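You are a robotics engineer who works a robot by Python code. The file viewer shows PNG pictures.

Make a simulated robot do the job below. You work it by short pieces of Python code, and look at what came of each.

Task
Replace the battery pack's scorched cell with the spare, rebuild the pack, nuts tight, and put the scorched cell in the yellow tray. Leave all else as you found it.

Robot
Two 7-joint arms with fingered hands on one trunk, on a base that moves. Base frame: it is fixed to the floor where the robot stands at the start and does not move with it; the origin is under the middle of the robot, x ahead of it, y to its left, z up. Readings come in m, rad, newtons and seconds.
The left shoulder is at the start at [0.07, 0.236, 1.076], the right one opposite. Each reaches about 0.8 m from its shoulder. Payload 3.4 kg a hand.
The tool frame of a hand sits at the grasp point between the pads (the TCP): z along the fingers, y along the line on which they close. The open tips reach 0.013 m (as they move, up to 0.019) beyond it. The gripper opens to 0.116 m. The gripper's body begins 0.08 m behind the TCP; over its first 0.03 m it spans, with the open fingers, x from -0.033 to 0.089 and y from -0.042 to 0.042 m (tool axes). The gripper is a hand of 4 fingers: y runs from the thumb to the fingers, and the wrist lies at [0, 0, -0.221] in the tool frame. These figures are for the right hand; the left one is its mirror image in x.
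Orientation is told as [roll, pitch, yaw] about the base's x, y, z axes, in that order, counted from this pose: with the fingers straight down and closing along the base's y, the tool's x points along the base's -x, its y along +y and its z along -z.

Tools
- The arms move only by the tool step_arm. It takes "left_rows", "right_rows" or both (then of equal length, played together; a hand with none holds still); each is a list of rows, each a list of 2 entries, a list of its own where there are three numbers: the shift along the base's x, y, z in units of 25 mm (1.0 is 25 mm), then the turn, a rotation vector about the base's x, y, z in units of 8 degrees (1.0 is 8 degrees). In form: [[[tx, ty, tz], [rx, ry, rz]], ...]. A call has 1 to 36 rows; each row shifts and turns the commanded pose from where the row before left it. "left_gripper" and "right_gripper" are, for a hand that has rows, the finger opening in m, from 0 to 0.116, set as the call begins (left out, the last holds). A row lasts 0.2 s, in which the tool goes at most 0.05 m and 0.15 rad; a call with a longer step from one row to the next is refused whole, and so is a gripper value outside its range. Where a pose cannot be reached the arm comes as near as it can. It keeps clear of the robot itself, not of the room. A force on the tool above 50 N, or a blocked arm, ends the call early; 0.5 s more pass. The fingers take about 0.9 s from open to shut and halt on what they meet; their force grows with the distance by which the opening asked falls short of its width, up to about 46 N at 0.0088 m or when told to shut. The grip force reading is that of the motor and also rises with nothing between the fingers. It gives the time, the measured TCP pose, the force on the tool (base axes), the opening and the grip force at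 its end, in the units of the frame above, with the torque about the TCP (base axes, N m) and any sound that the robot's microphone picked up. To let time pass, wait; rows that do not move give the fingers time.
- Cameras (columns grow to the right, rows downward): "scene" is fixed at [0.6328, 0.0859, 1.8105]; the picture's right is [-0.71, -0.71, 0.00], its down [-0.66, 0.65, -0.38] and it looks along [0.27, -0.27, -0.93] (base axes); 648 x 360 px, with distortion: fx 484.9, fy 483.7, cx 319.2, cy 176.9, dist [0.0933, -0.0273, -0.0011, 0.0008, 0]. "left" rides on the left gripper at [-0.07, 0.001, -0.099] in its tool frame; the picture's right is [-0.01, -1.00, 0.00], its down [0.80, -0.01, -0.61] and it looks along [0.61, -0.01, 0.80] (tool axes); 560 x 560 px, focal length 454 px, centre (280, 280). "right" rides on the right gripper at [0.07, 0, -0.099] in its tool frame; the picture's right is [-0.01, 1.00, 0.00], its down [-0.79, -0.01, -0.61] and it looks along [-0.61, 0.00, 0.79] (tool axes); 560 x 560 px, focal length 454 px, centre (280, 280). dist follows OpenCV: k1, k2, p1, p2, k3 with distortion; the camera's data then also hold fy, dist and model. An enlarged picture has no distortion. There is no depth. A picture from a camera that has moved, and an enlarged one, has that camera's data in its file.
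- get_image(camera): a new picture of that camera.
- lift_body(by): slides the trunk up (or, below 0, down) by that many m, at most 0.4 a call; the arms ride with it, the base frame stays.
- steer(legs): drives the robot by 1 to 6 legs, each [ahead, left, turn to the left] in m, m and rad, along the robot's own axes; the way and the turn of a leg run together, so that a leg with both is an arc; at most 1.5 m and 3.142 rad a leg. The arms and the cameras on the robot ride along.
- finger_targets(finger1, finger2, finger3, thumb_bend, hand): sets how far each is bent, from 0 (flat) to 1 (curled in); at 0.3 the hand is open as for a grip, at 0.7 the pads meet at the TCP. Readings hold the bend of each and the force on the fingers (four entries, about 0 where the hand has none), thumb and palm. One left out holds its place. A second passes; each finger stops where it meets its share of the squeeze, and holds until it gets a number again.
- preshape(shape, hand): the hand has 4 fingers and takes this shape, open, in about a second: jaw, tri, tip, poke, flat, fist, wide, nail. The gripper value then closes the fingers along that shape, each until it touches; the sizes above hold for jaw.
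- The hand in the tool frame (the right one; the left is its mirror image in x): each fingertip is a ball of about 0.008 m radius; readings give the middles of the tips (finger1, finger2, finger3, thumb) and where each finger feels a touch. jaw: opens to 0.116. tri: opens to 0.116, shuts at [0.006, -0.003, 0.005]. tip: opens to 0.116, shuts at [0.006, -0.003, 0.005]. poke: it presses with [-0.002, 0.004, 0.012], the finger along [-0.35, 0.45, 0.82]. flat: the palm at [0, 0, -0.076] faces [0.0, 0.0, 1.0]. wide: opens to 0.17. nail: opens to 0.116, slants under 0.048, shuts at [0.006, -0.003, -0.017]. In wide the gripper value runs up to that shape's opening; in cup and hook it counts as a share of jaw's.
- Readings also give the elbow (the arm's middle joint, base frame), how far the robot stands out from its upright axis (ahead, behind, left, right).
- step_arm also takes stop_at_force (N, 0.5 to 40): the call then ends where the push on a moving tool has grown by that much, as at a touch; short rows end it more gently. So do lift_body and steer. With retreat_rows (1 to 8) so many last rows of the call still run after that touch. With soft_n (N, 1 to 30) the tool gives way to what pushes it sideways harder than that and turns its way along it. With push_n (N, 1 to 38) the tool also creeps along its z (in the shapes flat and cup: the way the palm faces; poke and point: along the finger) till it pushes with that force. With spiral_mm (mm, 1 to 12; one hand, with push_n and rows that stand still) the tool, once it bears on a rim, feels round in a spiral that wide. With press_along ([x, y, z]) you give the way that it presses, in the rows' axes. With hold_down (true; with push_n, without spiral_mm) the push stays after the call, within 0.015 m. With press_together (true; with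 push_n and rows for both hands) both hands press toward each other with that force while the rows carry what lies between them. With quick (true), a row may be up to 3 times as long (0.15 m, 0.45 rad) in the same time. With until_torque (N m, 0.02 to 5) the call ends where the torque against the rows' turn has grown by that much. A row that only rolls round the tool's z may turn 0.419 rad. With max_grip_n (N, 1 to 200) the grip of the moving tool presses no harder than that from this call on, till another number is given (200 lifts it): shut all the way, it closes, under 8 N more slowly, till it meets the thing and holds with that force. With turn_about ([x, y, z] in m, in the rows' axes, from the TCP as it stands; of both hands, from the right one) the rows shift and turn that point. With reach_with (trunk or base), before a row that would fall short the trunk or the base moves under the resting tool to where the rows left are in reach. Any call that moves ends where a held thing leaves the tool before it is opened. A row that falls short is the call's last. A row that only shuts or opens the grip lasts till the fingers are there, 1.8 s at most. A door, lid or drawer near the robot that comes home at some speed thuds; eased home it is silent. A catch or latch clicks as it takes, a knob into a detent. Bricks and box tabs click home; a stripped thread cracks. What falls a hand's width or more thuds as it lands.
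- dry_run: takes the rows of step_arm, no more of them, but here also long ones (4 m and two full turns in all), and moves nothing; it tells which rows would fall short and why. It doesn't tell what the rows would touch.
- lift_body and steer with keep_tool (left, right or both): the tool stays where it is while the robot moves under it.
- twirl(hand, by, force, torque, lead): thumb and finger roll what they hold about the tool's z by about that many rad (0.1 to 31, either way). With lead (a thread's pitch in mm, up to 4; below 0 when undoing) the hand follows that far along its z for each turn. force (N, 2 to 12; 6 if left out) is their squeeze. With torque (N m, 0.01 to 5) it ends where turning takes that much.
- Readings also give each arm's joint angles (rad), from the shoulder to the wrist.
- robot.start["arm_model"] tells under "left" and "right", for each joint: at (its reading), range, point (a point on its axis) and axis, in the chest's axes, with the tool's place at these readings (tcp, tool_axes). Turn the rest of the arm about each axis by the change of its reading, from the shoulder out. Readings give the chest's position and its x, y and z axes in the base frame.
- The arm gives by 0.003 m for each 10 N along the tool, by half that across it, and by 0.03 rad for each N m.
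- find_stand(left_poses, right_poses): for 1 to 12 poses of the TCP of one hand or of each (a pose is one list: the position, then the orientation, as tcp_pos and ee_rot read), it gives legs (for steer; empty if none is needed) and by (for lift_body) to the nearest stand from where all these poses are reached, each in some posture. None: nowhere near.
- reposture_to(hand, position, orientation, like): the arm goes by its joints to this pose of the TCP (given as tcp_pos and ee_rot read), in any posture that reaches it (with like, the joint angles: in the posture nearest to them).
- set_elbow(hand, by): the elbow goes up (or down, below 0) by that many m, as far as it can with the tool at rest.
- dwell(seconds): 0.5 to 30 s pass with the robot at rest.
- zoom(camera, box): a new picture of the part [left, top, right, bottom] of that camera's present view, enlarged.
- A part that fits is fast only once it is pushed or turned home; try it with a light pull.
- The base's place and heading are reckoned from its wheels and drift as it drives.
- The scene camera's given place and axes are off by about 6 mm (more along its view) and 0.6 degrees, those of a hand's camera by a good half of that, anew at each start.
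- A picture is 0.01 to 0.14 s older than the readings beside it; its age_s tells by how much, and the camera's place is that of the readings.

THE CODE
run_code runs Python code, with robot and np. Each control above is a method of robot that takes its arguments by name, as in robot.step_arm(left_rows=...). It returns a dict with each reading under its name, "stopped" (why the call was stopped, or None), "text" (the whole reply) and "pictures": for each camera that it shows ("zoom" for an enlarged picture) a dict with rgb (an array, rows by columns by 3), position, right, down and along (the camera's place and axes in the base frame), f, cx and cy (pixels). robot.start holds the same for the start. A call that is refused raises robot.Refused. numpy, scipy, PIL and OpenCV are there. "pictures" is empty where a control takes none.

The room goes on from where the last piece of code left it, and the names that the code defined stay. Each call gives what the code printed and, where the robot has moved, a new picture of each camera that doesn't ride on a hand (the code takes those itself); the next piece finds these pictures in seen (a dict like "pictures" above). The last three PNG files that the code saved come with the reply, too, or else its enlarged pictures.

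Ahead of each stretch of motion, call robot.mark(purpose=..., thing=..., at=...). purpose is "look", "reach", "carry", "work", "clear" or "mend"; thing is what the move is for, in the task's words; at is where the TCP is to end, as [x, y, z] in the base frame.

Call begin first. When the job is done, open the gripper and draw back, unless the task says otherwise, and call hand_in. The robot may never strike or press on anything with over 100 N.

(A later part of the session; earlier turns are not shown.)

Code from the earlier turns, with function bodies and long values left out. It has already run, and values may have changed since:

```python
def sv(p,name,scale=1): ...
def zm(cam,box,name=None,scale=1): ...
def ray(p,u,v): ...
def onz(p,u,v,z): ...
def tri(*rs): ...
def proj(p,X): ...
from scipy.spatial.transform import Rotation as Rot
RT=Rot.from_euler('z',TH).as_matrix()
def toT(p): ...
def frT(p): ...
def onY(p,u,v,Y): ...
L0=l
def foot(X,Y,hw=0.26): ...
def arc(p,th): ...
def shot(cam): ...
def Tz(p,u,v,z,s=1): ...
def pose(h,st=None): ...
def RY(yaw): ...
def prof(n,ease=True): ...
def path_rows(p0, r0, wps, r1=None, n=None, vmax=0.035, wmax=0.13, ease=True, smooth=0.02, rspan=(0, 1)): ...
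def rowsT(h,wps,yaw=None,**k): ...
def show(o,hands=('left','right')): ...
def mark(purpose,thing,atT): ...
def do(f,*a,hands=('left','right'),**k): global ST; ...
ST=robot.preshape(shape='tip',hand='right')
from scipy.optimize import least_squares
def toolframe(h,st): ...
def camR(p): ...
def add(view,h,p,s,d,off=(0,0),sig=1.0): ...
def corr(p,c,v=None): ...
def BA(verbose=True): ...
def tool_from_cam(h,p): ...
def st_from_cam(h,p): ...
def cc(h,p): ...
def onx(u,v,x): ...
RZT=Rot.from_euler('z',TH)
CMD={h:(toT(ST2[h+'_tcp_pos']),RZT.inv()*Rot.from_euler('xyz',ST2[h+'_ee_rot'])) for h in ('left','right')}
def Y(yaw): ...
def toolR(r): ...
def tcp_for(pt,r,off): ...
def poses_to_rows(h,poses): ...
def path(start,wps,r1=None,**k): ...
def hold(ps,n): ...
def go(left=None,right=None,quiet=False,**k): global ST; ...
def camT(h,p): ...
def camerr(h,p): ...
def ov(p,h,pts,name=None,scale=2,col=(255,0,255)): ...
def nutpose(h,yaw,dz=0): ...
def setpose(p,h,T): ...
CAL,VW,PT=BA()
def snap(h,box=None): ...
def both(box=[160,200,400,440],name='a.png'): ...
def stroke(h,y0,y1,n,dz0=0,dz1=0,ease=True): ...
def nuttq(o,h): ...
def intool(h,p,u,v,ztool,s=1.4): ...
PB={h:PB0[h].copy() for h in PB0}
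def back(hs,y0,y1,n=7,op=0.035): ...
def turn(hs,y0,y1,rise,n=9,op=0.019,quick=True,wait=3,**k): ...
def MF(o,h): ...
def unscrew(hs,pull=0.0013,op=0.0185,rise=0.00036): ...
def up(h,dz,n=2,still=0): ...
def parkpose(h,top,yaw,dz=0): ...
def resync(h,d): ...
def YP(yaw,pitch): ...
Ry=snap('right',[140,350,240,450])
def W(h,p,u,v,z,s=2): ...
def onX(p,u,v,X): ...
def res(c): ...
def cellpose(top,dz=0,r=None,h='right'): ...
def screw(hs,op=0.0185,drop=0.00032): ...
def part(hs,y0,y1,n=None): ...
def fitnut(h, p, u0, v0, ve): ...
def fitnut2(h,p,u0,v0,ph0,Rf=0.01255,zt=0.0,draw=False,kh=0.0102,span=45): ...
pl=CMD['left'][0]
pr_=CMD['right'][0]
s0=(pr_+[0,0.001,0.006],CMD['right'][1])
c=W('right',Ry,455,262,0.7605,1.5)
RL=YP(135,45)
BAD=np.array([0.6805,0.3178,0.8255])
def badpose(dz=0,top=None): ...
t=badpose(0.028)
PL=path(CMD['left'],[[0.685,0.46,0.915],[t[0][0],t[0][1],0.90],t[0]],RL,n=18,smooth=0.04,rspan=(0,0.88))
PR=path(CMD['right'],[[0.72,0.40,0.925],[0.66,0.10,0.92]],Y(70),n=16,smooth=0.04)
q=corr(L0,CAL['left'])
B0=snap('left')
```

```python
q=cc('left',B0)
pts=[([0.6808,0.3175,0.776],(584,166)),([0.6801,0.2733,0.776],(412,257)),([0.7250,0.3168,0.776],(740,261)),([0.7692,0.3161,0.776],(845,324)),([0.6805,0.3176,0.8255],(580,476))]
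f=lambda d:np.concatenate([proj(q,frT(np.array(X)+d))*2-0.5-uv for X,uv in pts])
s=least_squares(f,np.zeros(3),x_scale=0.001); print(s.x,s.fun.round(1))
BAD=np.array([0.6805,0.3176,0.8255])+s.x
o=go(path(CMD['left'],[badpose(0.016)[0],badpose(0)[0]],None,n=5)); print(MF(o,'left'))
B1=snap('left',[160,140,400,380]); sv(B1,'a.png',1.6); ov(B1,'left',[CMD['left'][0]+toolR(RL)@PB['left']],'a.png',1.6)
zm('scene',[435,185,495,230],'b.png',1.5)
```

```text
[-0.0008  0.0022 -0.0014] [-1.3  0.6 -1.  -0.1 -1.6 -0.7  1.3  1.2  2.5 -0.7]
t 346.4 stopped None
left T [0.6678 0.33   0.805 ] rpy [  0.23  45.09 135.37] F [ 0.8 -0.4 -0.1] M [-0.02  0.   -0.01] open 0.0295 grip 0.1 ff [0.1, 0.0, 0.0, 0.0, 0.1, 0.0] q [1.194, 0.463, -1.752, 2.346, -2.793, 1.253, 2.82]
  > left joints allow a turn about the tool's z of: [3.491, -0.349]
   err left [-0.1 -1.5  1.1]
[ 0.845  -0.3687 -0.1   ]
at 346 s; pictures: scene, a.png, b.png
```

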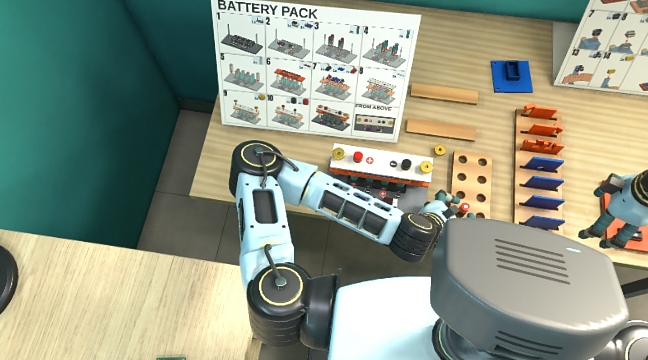

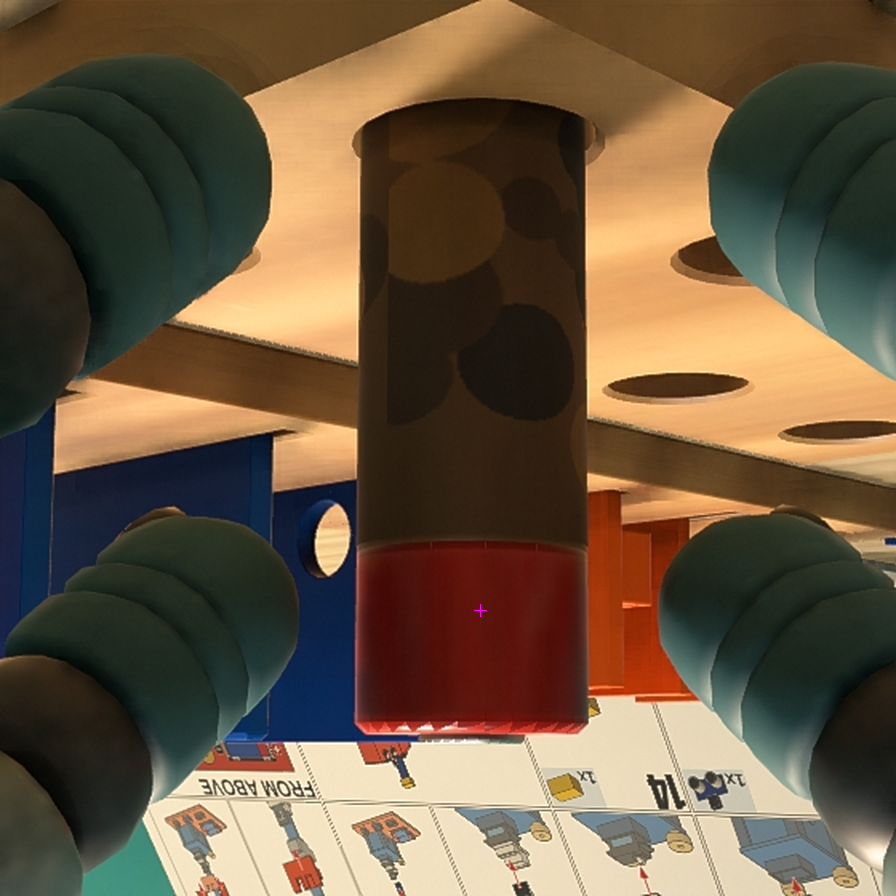

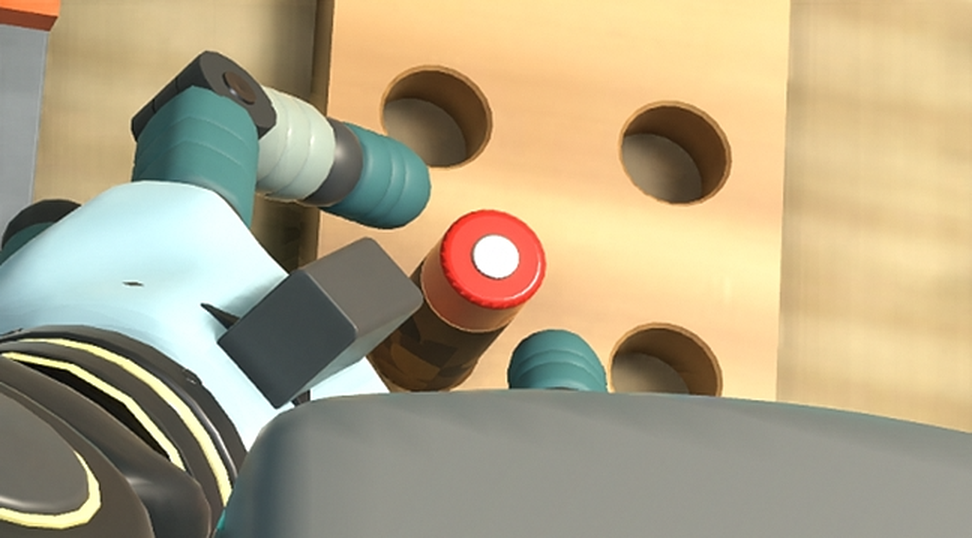

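```python
Sz=zm('scene',[435,185,495,230])
tp=W('scene',Sz,495,257,0.8255,1.5); mid=(W('scene',Sz,385,182,0.8155,1.5)+W('scene',Sz,556,377,0.8155,1.5))/2
d=(tp-mid)*[1,1,0]; print(tp,mid,d)
fwd=np.array([np.cos(np.radians(-45)),np.sin(np.radians(-45)),0]); side=np.array([np.cos(np.radians(45)),np.sin(np.radians(45)),0])
print('along',d@fwd,'side',d@side)
BAD=BAD+fwd*float(np.clip(d@fwd,-0.002,0.002))*0.7-side*0.0005
o=go([badpose(0)]*5,left_gripper=0.0,max_grip_n=11); print(MF(o,'left'),o['left_fingertips'])
B2=snap('left',[160,140,400,380]); sv(B2,'a.png',1.6); zm('scene',[435,185,495,230],'b.png',1.5)
```

```text
[0.6806 0.317  0.8255] [0.6797 0.3187 0.8155] [ 0.0009 -0.0017  0.    ]
along 0.0018793517772304293 side -0.0005407265784891955
t 348.1 stopped None
left T [0.6691 0.3299 0.8048] rpy [  0.23  44.98 135.32] F [-0.2  1.  -0.3] M [ 0.05  0.01 -0.01] open 0.0033 grip 8.1 ff [0.0, 0.2, 0.3, 0.1, 0.0, 0.1] q [1.194, 0.456, -1.751, 2.34, -2.789, 1.255, 2.819]
  > left_touch: [-, -, [0.0192, -0.0075, 0.0052], -]
  > left joints allow a turn about the tool's z of: [3.316, -0.349]
   err left [ 0.7 -0.4  0.9]
[0.0172 0.2102 0.13  ] [[-0.0192, 0.0073, 0.0052], [0.0182, 0.0182, 0.0037], [0.019, -0.0148, 0.0036], [-0.0183, -0.0061, 0.006]]
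at 348 s; pictures: scene, a.png, b.png
```

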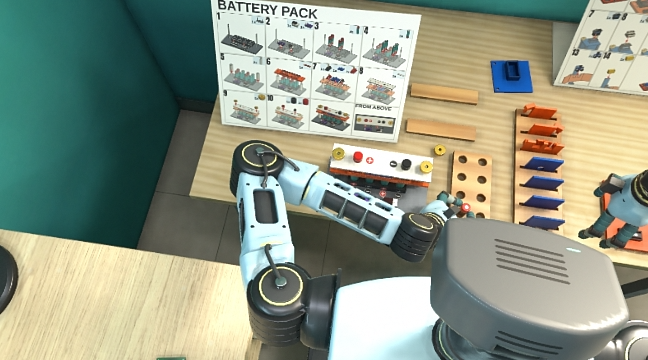

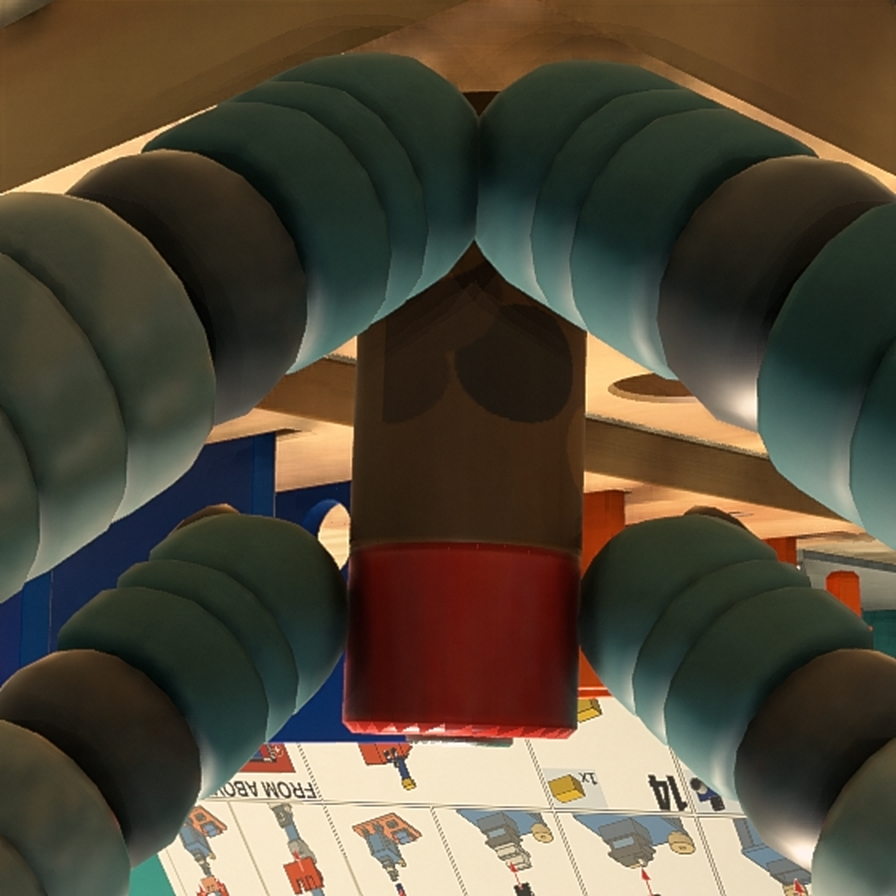

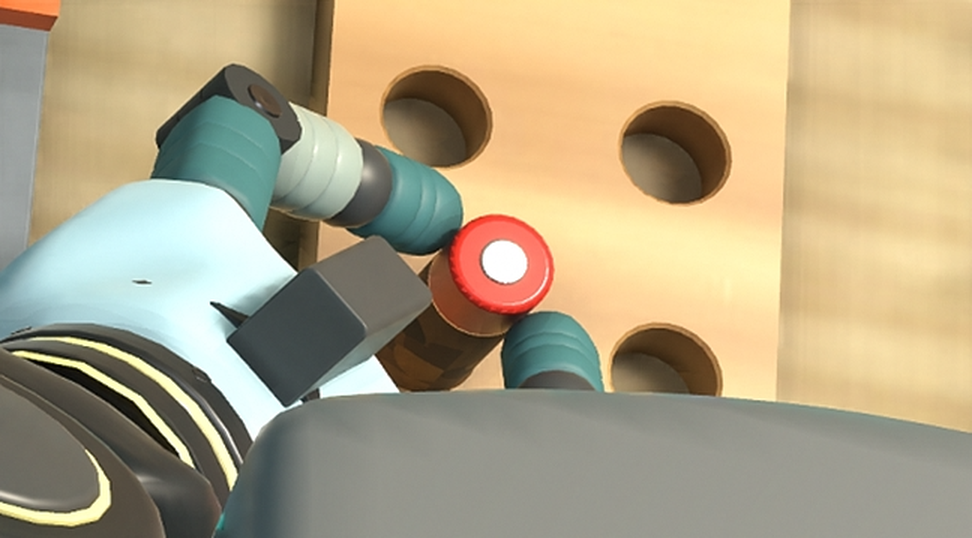

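```python
o=go([badpose(0)]*4,left_gripper=0.0,max_grip_n=15); print(MF(o,'left'),o['left_fingertips'])
B3=snap('left',[160,140,400,380]); sv(B3,'a.png',1.6); zm('scene',[435,185,495,230],'b.png',1.5)
```

```text
t 349.0 stopped None
left T [0.6691 0.3299 0.8047] rpy [  0.23  44.98 135.32] F [-0.8  0.2 -0.1] M [-0.01  0.02  0.  ] open 0.0057 grip 15.2 ff [0.0, 11.6, 11.7, 0.0, 0.0, 0.0] q [1.194, 0.456, -1.751, 2.34, -2.789, 1.255, 2.819]
  > left_touch: [-, [0.0192, 0.0099, 0.0042], [0.0185, -0.0074, 0.0047], -]
  > left joints allow a turn about the tool's z of: [3.316, -0.349]
   err left [ 0.7 -0.4  0.8]
[-0.0633 -0.0529 -0.44  ] [[-0.0186, 0.0061, 0.0039], [0.0191, 0.0144, 0.0049], [0.019, -0.0127, 0.0044], [-0.019, -0.0053, 0.0036]]
at 349 s; pictures: scene, a.png, b.png
```

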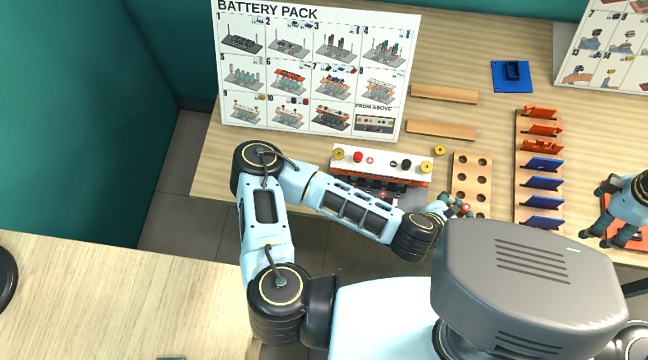

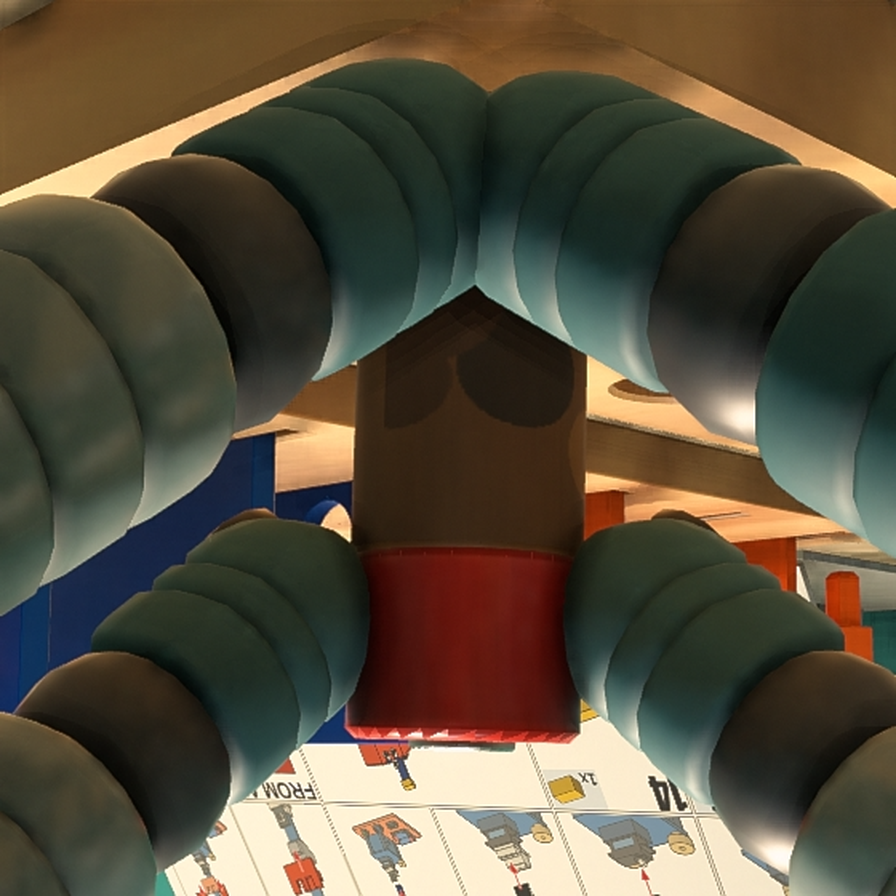

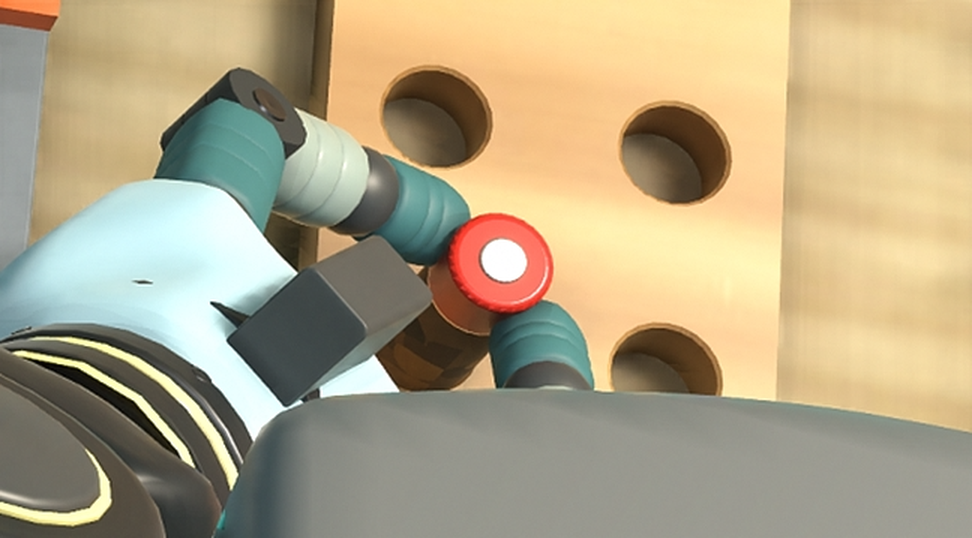

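```python
import inspect
pl=snap('left'); sv(pl,'l0.png',1.5)
ps=shot('scene'); sv(ps,'s0.png',2)
pr=snap('right'); sv(pr,'r0.png',1.5)
```

```text
at 349 s; pictures: l0.png, s0.png, r0.png
```

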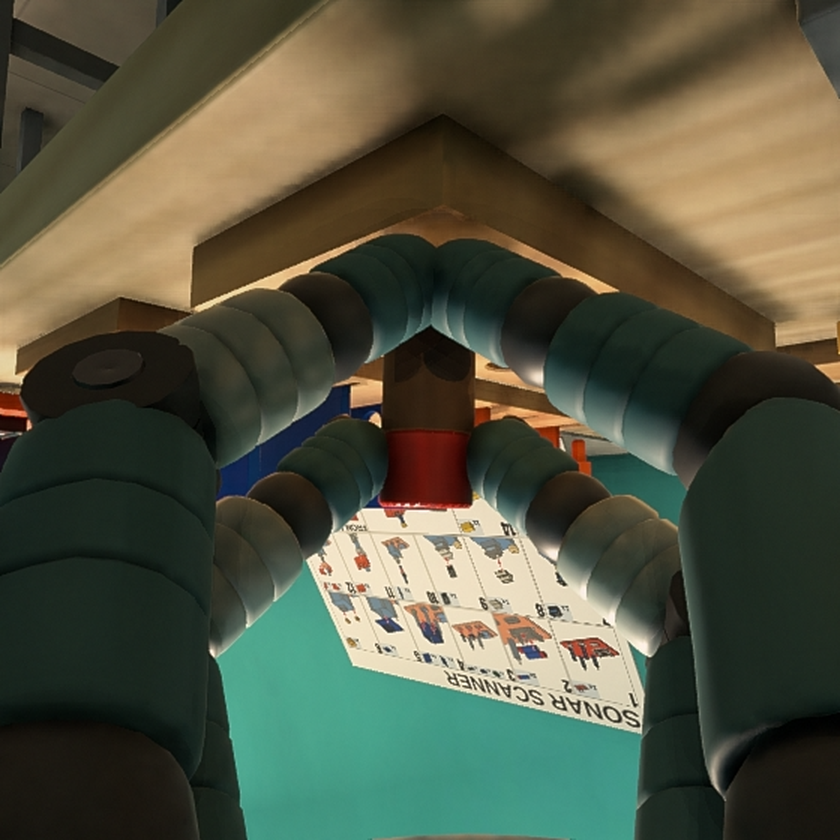

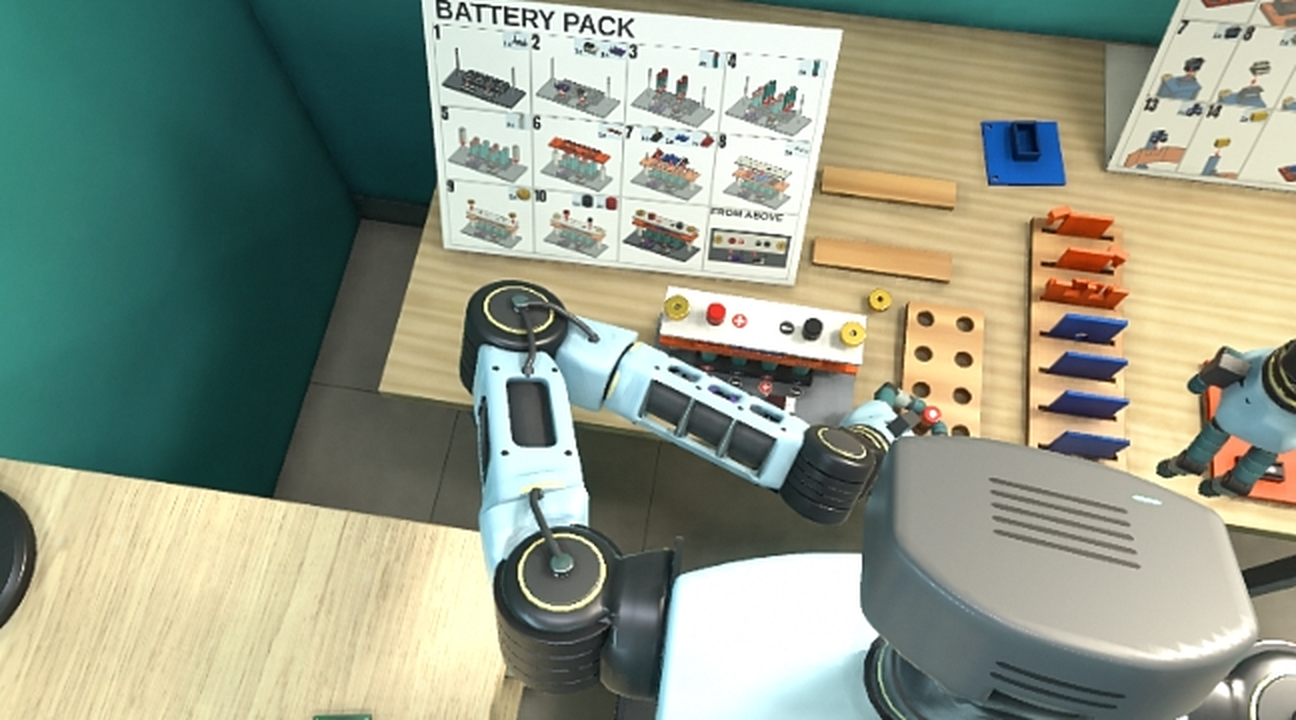

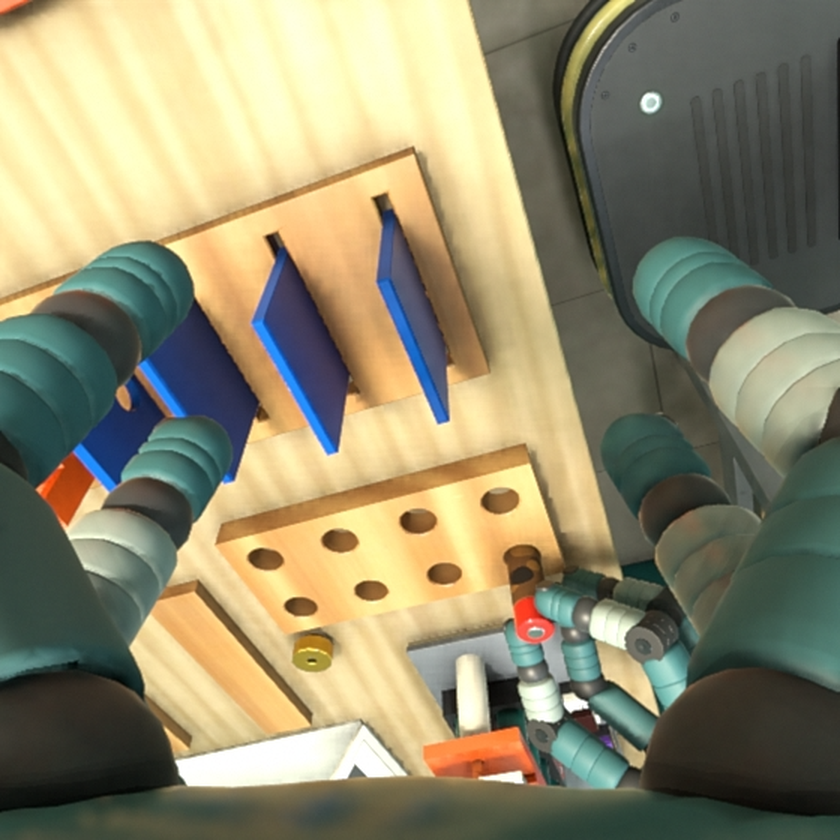

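```python
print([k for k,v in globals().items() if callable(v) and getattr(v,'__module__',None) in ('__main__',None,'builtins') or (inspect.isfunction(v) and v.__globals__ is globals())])
am=robot.start['arm_model']; import json; print(json.dumps(am['left'])[:2500])
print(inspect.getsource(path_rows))
```

```text
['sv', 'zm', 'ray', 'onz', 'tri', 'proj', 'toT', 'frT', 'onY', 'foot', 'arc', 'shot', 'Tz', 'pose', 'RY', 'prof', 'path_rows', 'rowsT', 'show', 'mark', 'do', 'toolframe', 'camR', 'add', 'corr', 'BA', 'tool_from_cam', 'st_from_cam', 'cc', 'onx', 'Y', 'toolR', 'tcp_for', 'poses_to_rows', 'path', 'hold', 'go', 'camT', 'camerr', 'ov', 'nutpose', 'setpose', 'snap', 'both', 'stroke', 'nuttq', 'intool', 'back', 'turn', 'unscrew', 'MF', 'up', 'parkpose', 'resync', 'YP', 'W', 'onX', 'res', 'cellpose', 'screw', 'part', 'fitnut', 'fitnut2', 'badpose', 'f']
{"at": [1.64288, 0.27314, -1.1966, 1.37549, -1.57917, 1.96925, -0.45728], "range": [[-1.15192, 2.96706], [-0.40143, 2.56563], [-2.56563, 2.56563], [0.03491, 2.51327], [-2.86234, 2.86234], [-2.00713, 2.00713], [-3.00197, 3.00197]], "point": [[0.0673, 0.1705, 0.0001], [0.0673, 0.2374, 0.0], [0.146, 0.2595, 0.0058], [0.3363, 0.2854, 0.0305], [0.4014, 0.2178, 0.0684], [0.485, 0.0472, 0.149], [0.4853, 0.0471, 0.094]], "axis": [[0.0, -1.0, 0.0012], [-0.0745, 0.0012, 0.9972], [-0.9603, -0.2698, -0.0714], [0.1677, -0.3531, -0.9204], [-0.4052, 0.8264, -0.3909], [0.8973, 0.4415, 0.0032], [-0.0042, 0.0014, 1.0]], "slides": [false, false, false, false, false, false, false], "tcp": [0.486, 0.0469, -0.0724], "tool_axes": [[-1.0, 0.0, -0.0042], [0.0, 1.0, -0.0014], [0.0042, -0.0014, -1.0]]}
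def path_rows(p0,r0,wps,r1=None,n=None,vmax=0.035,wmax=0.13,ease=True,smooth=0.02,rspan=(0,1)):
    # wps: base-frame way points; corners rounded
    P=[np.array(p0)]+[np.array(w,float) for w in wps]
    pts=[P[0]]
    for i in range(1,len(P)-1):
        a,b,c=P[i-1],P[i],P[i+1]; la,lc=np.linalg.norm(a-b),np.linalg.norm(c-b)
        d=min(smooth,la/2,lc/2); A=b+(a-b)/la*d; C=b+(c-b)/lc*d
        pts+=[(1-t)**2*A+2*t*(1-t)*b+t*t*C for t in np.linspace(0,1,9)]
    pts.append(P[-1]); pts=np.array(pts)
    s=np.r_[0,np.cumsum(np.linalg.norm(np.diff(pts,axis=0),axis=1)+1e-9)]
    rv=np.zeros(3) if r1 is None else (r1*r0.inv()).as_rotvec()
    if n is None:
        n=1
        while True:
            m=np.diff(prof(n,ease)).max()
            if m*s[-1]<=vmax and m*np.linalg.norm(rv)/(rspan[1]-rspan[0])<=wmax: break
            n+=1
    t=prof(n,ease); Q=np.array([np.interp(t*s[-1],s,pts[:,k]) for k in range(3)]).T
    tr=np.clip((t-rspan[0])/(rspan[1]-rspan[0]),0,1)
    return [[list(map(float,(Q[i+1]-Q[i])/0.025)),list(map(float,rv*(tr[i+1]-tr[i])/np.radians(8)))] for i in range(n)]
at 349 s; pictures: none, as the robot has not moved
```

```python
from scipy.optimize import least_squares
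def fk(h,q):
    m=am[h]; R=np.eye(3); t=np.zeros(3); pts=[]
    for i in range(7):
        a=np.array(m['axis'][i]); a/=np.linalg.norm(a); p=np.array(m['point'][i]); pts.append(R@p+t)
        Ri=Rot.from_rotvec(a*(q[i]-m['at'][i])).as_matrix(); t=R@(p-Ri@p)+t; R=R@Ri
    return np.array(pts), R@np.array(m['tcp'])+t, R@np.array(m['tool_axes']).T
def chestT(st=None):
    st=st or ST
    return toT(st['chest position']), RT.T@np.array(st['chest axes']).T
cp,cR=chestT()
pts,tcp,Rt=fk('left',ST['left_joint angles'])
print(cp,cR); print(cp+pts@cR.T, cp+cR@tcp); print(cR@Rt, toolR(CMD['left'][1]))
def ik(h,ps,q0,cp,cR,w=0.02):
    rg=np.array(am[h]['range'])
    def f_(q):
        _,t,R=fk(h,q)
        return np.r_[(cp+cR@t-ps[0])*10, Rot.from_matrix((cR@R)@toolR(ps[1]).T).as_rotvec(), w*(q-q0)]
    s=least_squares(f_,np.clip(q0,rg[:,0]+0.02,rg[:,1]-0.02),bounds=(rg[:,0]+0.01,rg[:,1]-0.01))
    return s.x,np.linalg.norm(s.fun[:3])/10,np.linalg.norm(s.fun[3:6])
q0=np.array(am['left']['at'])
for dx in (0.2,0.24,0.28):
  for dz in (0.1,0.18):
    for r,nm in ((YP(90,-15),'90,-15'),):
      for z in (0.782,1.03):
        c=cp+[dx,0,dz]
        q,e,er=ik('left',(np.array([1.14,0.58,z]),r),np.array([1.6,0.3,-1.5,1.0,-1.5,1.2,1.2]),c,cR)
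        P,_,_=fk('left',q); P=c+P@cR.T
        print(dx,dz,nm,z,q.round(2),round(e,4),round(er,3),'elbow',P[3].round(3),'wrist',P[5].round(3))
```

```text
[0.3288 0.4001 1.0758] [[ 0.9999 -0.0124  0.002 ]
 [ 0.0124  0.9999 -0.0011]
 [-0.0019  0.0011  1.    ]]
[[0.3939 0.5714 1.076 ]
 [0.3931 0.6383 1.0759]
 [0.4611 0.6753 1.0488]
 [0.6299 0.7363 0.9763]
 [0.6223 0.6363 0.9626]
 [0.5548 0.4412 0.9616]
 [0.5825 0.4137 0.9228]] [0.6661 0.3307 0.8054]
[[ 0.5022 -0.7036  0.5027]
 [-0.496  -0.7106 -0.4991]
 [ 0.7084  0.0013 -0.7059]] [[ 0.5    -0.7071  0.5   ]
 [-0.5    -0.7071 -0.5   ]
 [ 0.7071  0.     -0.7071]]
0.2 0.1 90,-15 0.782 [ 1.27 -0.09 -1.78  0.23 -1.72  1.31  0.39] 0.0014 0.029 elbow [0.85  0.588 1.091] wrist [1.133 0.525 0.997]
0.2 0.1 90,-15 1.03 [ 1.75  0.14 -1.72  0.68 -1.6   1.76  0.5 ] 0.0 0.001 elbow [0.864 0.651 1.22 ] wrist [1.14  0.523 1.244]
0.2 0.18 90,-15 0.782 [ 1.13 -0.09 -1.8   0.2  -1.77  1.05  0.43] 0.0077 0.146 elbow [0.835 0.59  1.134] wrist [1.103 0.534 1.   ]
0.2 0.18 90,-15 1.03 [ 1.62  0.16 -1.76  0.74 -1.63  1.62  0.56] 0.0 0.001 elbow [0.867 0.658 1.264] wrist [1.14  0.523 1.244]
0.24 0.1 90,-15 0.782 [ 1.36  0.2  -1.87  0.84 -1.71  1.34  0.71] 0.0 0.0 elbow [0.898 0.669 1.11 ] wrist [1.14  0.523 0.996]
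0.24 0.1 90,-15 1.03 [ 1.78  0.33 -1.72  1.08 -1.56  1.77  0.7 ] 0.0 0.0 elbow [0.895 0.703 1.229] wrist [1.14  0.523 1.244]
0.24 0.18 90,-15 0.782 [ 1.13 -0.07 -1.82  0.29 -1.75  1.19  0.48] 0.0004 0.008 elbow [0.876 0.596 1.134] wrist [1.138 0.523 0.996]
0.24 0.18 90,-15 1.03 [ 1.66  0.34 -1.78  1.12 -1.61  1.63  0.75] 0.0 0.0 elbow [0.899 0.707 1.275] wrist [1.14  0.523 1.244]
0.28 0.1 90,-15 0.782 [ 1.4   0.34 -1.92  1.17 -1.74  1.34  0.89] 0.0 0.0 elbow [0.934 0.708 1.122] wrist [1.14  0.523 0.996]
0.28 0.1 90,-15 1.03 [ 1.81  0.46 -1.71  1.36 -1.53  1.79  0.85] 0.0 0.0 elbow [0.923 0.737 1.233] wrist [1.14  0.523 1.244]
0.28 0.18 90,-15 0.782 [ 1.22  0.21 -1.94  0.88 -1.78  1.21  0.81] 0.0 0.0 elbow [0.926 0.672 1.154] wrist [1.14  0.523 0.996]
0.28 0.18 90,-15 1.03 [ 1.69  0.46 -1.79  1.38 -1.6   1.64  0.89] 0.0 0.0 elbow [0.928 0.738 1.281] wrist [1.14  0.523 1.244]
at 349 s; pictures: none, as the robot has not moved
```

```python
P=path(CMD['left'],[CMD['left'][0]+[0,0,0.045]],None,n=6)
d=robot.dry_run(left_rows=poses_to_rows('left',P)); print(d['text'])
mark('carry','scorched cell',P[-1][0])
o=go(left=P)
print(o['left_fingertips'],o['left_touch'])
pr=snap('right'); sv(pr,'r0.png',1.5)
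pl=snap('left'); sv(pl,'l0.png',1.5)
```

```text
every row is in reach
left fingertips at the last pose, as now bent (base frame): [[0.656, -0.335, 0.833], [0.643, -0.36, 0.86], [0.671, -0.364, 0.86], [0.667, -0.336, 0.834]]
t 350.7 stopped None
left T [0.6698 0.33   0.8495] rpy [  0.23  44.98 135.32] F [0.1 0.5 0.1] M [ 0.01  0.   -0.02] open 0.0057 grip 15.1 ff [0.0, 11.6, 11.7, 0.1, 0.1, 0.0] q [1.272, 0.449, -1.649, 2.396, -2.639, 1.323, 2.801]
  > left_touch: [-, [0.019, 0.0096, 0.0039], [0.0188, -0.0088, 0.0048], -]
  > left joints allow a turn about the tool's z of: [4.014, -0.698]
   err left [ 1.4 -0.3  0.6]
[[-0.0186, 0.0061, 0.0039], [0.0191, 0.0144, 0.0049], [0.019, -0.0127, 0.0044], [-0.019, -0.0053, 0.0036]] [None, [0.019, 0.0096, 0.0039], [0.0188, -0.0088, 0.0048], None]
at 351 s; pictures: scene, r0.png, l0.png
```

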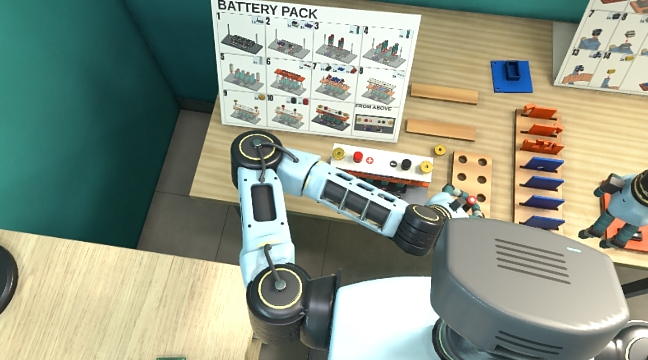

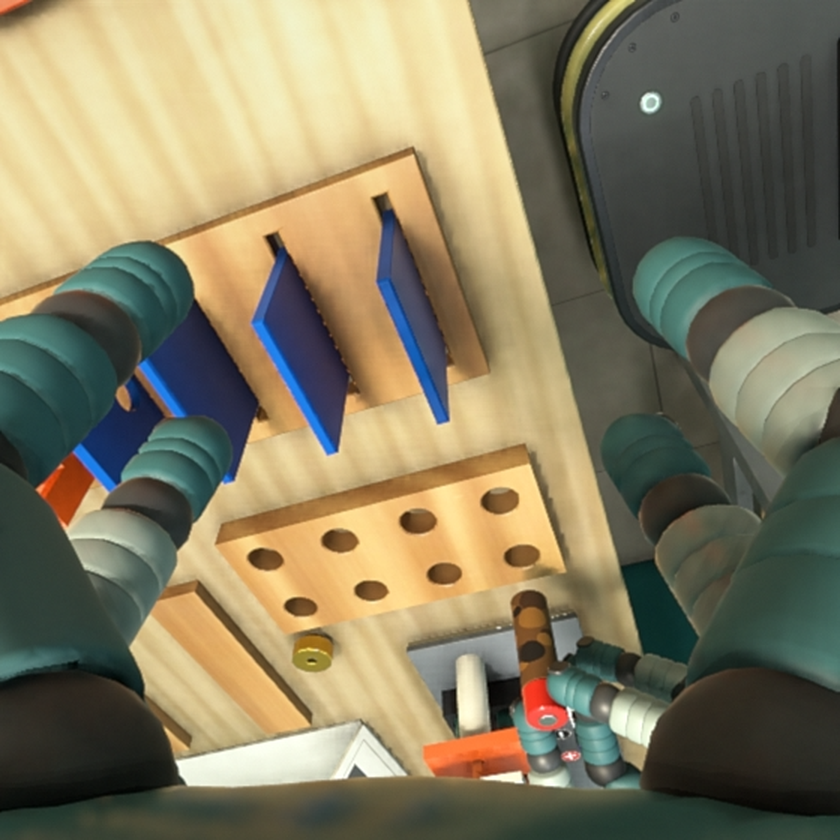

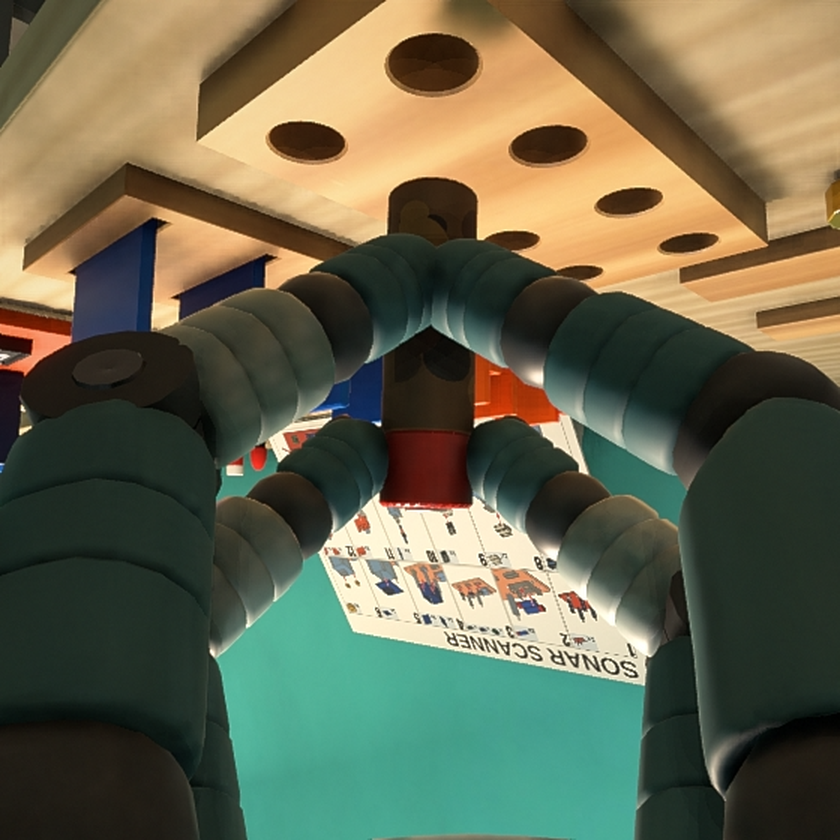

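```python
def sync(o=None):
    o=o or ST
    for h in ('left','right'):
        p,r=pose(h,o); CMD[h]=(toT(p),RZT.inv()*r)
pre={h:(toT(ST[h+'_tcp_pos'])-CMD[h][0]) for h in ('left','right')}
CM0=dict(CMD); c0=chestT()
mark('carry','scorched cell',CMD['left'][0]+[0,0,0.18])
o=do(robot.lift_body,by=0.18)
print(o['chest position'],o['stands out'],o['left_fingertips'])
pr=snap('right'); sv(pr,'r0.png',1.5)
pl=snap('left'); sv(pl,'l0.png',1.5)
```

```text
t 353.4 stopped None
left T [0.6689 0.3281 1.028 ] rpy [  0.23  44.98 135.32] F [-0.3 -0.  -0.5] M [ 0.02 -0.    0.  ] open 0.0057 grip 14.4 ff [0.1, 11.7, 11.6, 0.0, 0.0, 0.1] q [1.288, 0.447, -1.662, 2.396, -2.635, 1.316, 2.813]
right T [0.6614 0.099  1.1004] rpy [-0.06 -0.23 70.11] F [ 0.8  0.1 -1.1] M [ 0.02 -0.01 -0.01] open 0.0747 grip 0.1 ff [0.0, 0.0, 0.1, 0.0, 0.0, 0.1] q [1.724, 1.538, -1.47, 2.36, -1.386, 1.742, 1.197]
  > left_touch: [-, [0.0187, 0.01, 0.0041], [0.0183, -0.0084, 0.005], -]
[0.517, -0.0299, 1.2559] [0.404, 0.263, 0.39, 0.575] [[-0.0186, 0.0061, 0.0039], [0.0191, 0.0144, 0.0049], [0.019, -0.0127, 0.0044], [-0.019, -0.0053, 0.0036]]
at 353 s; pictures: scene, r0.png, l0.png
```

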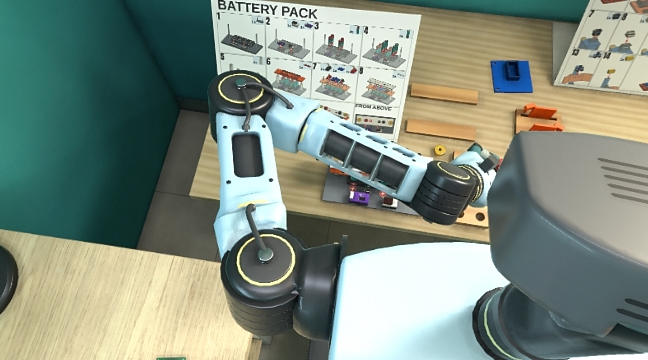

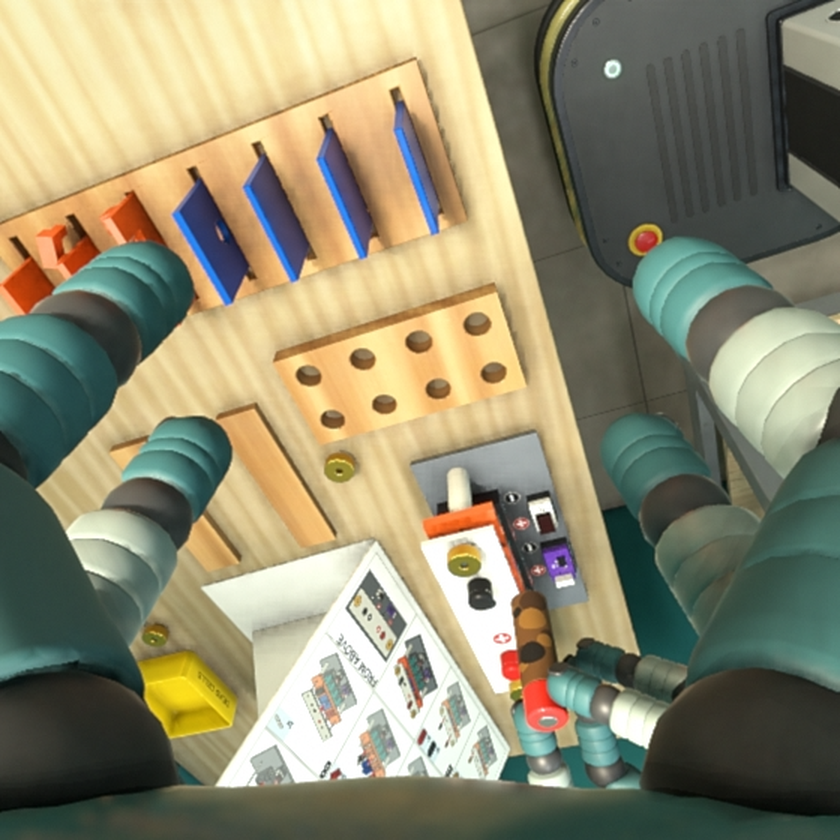

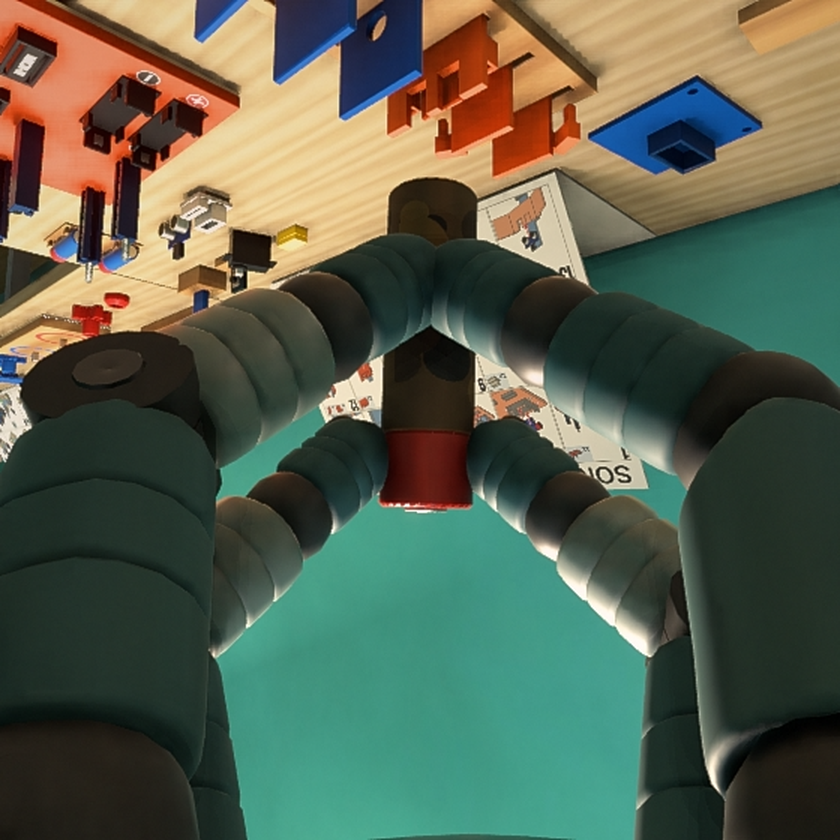

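```python
c1=chestT(); dz=c1[0]-c0[0]; print(dz)
for h in CMD: CMD[h]=(CM0[h][0]+dz,CM0[h][1])
pr=snap('right')
z1=snap('right',[75,400,185,510]); sv(z1,'z1.png',1.5); print(z1['rgb'].shape)
z2=snap('right',[110,330,390,560]); sv(z2,'z2.png',1.5); print(z2['rgb'].shape)
z3=snap('right',[400,0,560,200]); sv(z3,'z3.png',1.5)
```

```text
[-0.0015 -0.0003  0.1791]
(560, 560, 3)
(560, 560, 3)
at 353 s; pictures: z1.png, z2.png, z3.png
```

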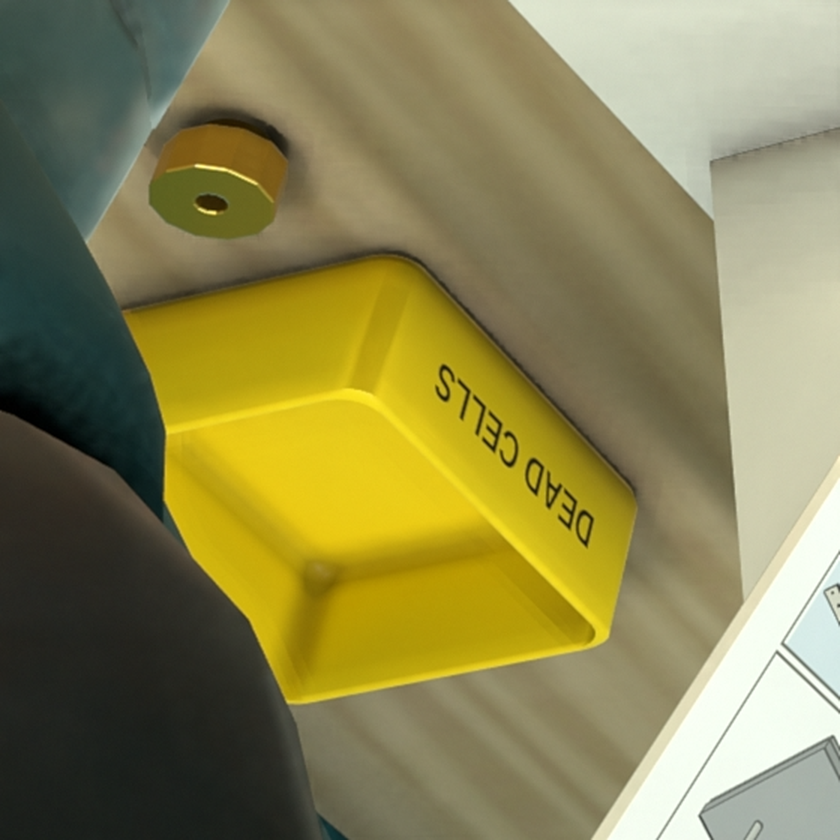

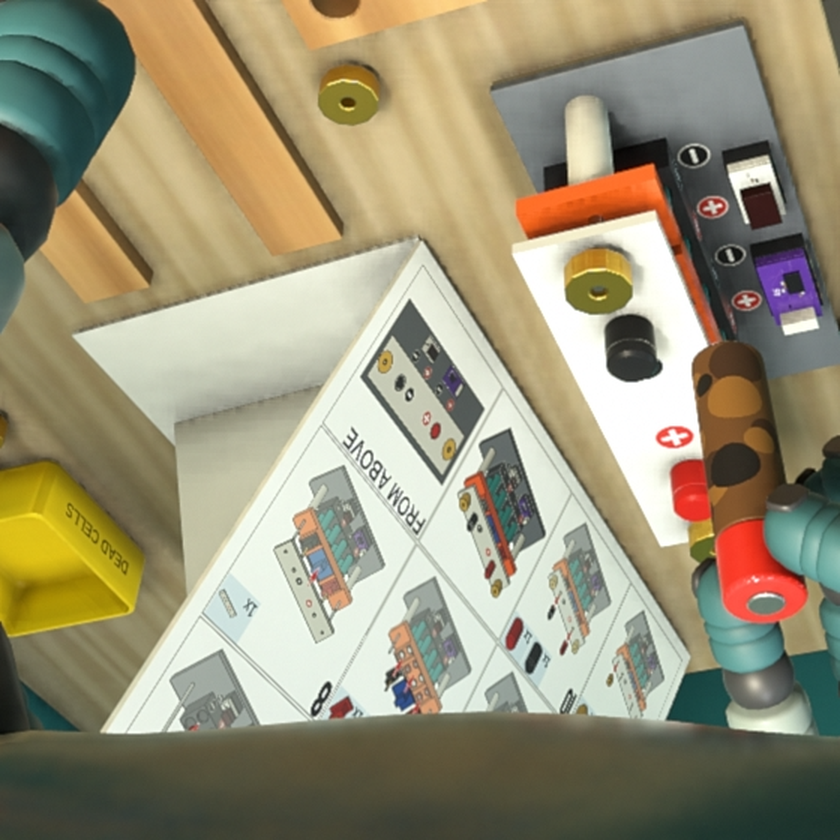

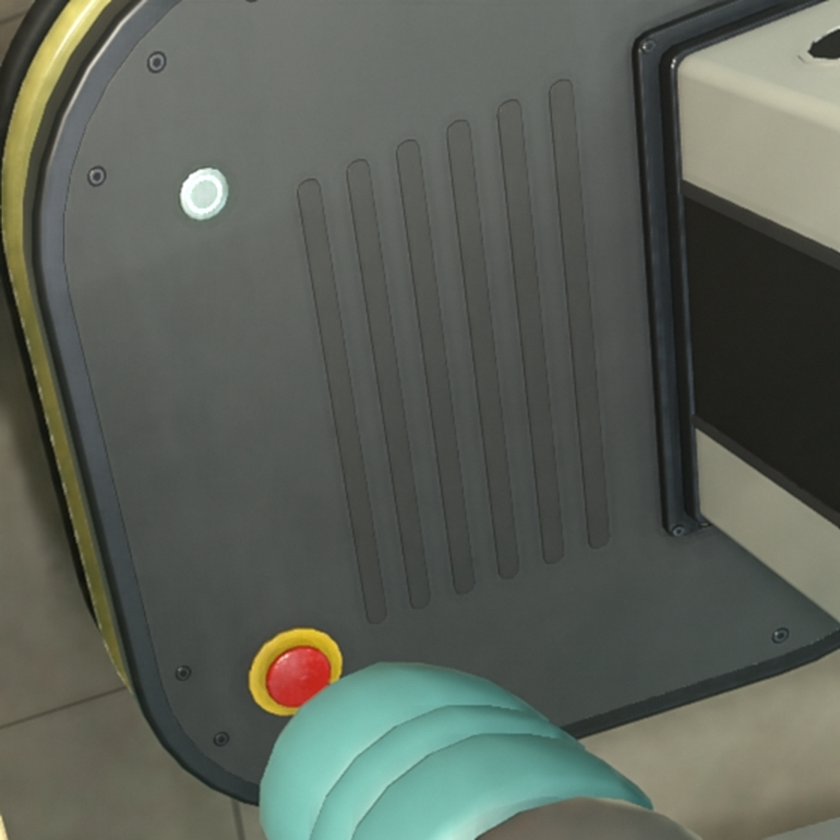

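```python
for nm,(u,v),z in (('foot FR',(400,252),0.7605),('foot FL',(640,492),0.7605),('rim FR',(365,388),0.795),('rim FL',(612,640),0.795),('rim BL',(292,705),0.795),('nut top',(211,203),0.7705)):
    print(nm,W('right',z1,u,v,z,1.5).round(4))
for nm,(u,v),z in (('stand FR',(419,238),0.762),('stand BR',(75,334),0.762),('stand rib',(175,424),0.762),('sheet FL',(689,658),0.762),('nut bench',(349,102),0.7705),('base BR',(491,88),0.766),('base FR',(744,26),0.766)):
    print(nm,W('right',z2,u,v,z,1.5).round(4))
```

```text
foot FR [1.0947 0.5575 0.7605]
foot FL [1.0935 0.6585 0.7605]
rim FR [1.091  0.5552 0.795 ]
rim FL [1.0935 0.6605 0.795 ]
rim BL [1.1764 0.6598 0.795 ]
nut top [1.1116 0.5171 0.7705]
stand FR [0.8381 0.4646 0.762 ]
stand BR [1.0256 0.4687 0.762 ]
stand rib [1.0151 0.5517 0.762 ]
sheet FL [0.8271 0.8872 0.762 ]
nut bench [0.8296 0.3691 0.7705]
base BR [0.7721 0.3864 0.766 ]
base FR [0.6635 0.3913 0.766 ]
at 353 s; pictures: none, as the robot has not moved
```

```python
CM0=dict(CMD); c0=chestT(); pre={h:(toT(ST[h+'_tcp_pos'])-CMD[h][0]) for h in ('left','right')}
mark('carry','scorched cell',CMD['left'][0]+[0.28,0.003,0])
o=do(robot.steer,legs=[[0.28,0,0]])
c1=chestT(); print(c1,o['robot x, y, heading'],o['left_fingertips'])
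dR=Rot.from_matrix(c1[1]@c0[1].T)
for h in CMD:
    CMD[h]=(c1[0]+dR.apply(CM0[h][0]-c0[0]),dR*CM0[h][1]); print(h,CMD[h][0],((toT(ST[h+'_tcp_pos'])-CMD[h][0])*1000).round(1),(pre[h]*1000).round(1))
pr=snap('right'); sv(pr,'r0.png',1.5)
pl=snap('left'); sv(pl,'l0.png',1.5)
```

```text
t 358.0 stopped None
left T [0.9522 0.3339 1.0292] rpy [  0.23  44.98 135.43] F [ 0.6 -0.3 -0.9] M [ 0.03 -0.01 -0.03] open 0.0057 grip 14.7 ff [0.0, 11.6, 11.7, 0.0, 0.0, 0.0] q [1.29, 0.447, -1.66, 2.398, -2.632, 1.318, 2.813]
right T [0.9437 0.1025 1.1013] rpy [-0.11 -0.23 70.23] F [-0.9 -0.1 -0.5] M [ 0.    0.   -0.02] open 0.0747 grip 0.1 ff [0.1, 0.0, 0.1, 0.1, 0.0, 0.0] q [1.726, 1.539, -1.468, 2.36, -1.384, 1.744, 1.196]
  > left_touch: [-, [0.0185, 0.0102, 0.0038], [0.0187, -0.008, 0.0049], -]
(array([0.6118, 0.4028, 1.2562]), array([[ 0.9998, -0.0149,  0.0015],
       [ 0.0149,  0.9998, -0.0011],
       [-0.0014,  0.0011,  1.    ]])) [0.6873, -0.2599, -0.919] [[-0.0186, 0.0061, 0.0039], [0.0191, 0.0144, 0.0049], [0.019, -0.0127, 0.0044], [-0.019, -0.0053, 0.0036]]
left [0.9502 0.3335 1.0284] [1.9 0.5 0.8] [ 1.9 -1.9  0. ]
right [0.9423 0.1032 1.0995] [ 1.4 -0.6  1.8] [ 2.9 -0.7  1.3]
at 358 s; pictures: scene, r0.png, l0.png
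```

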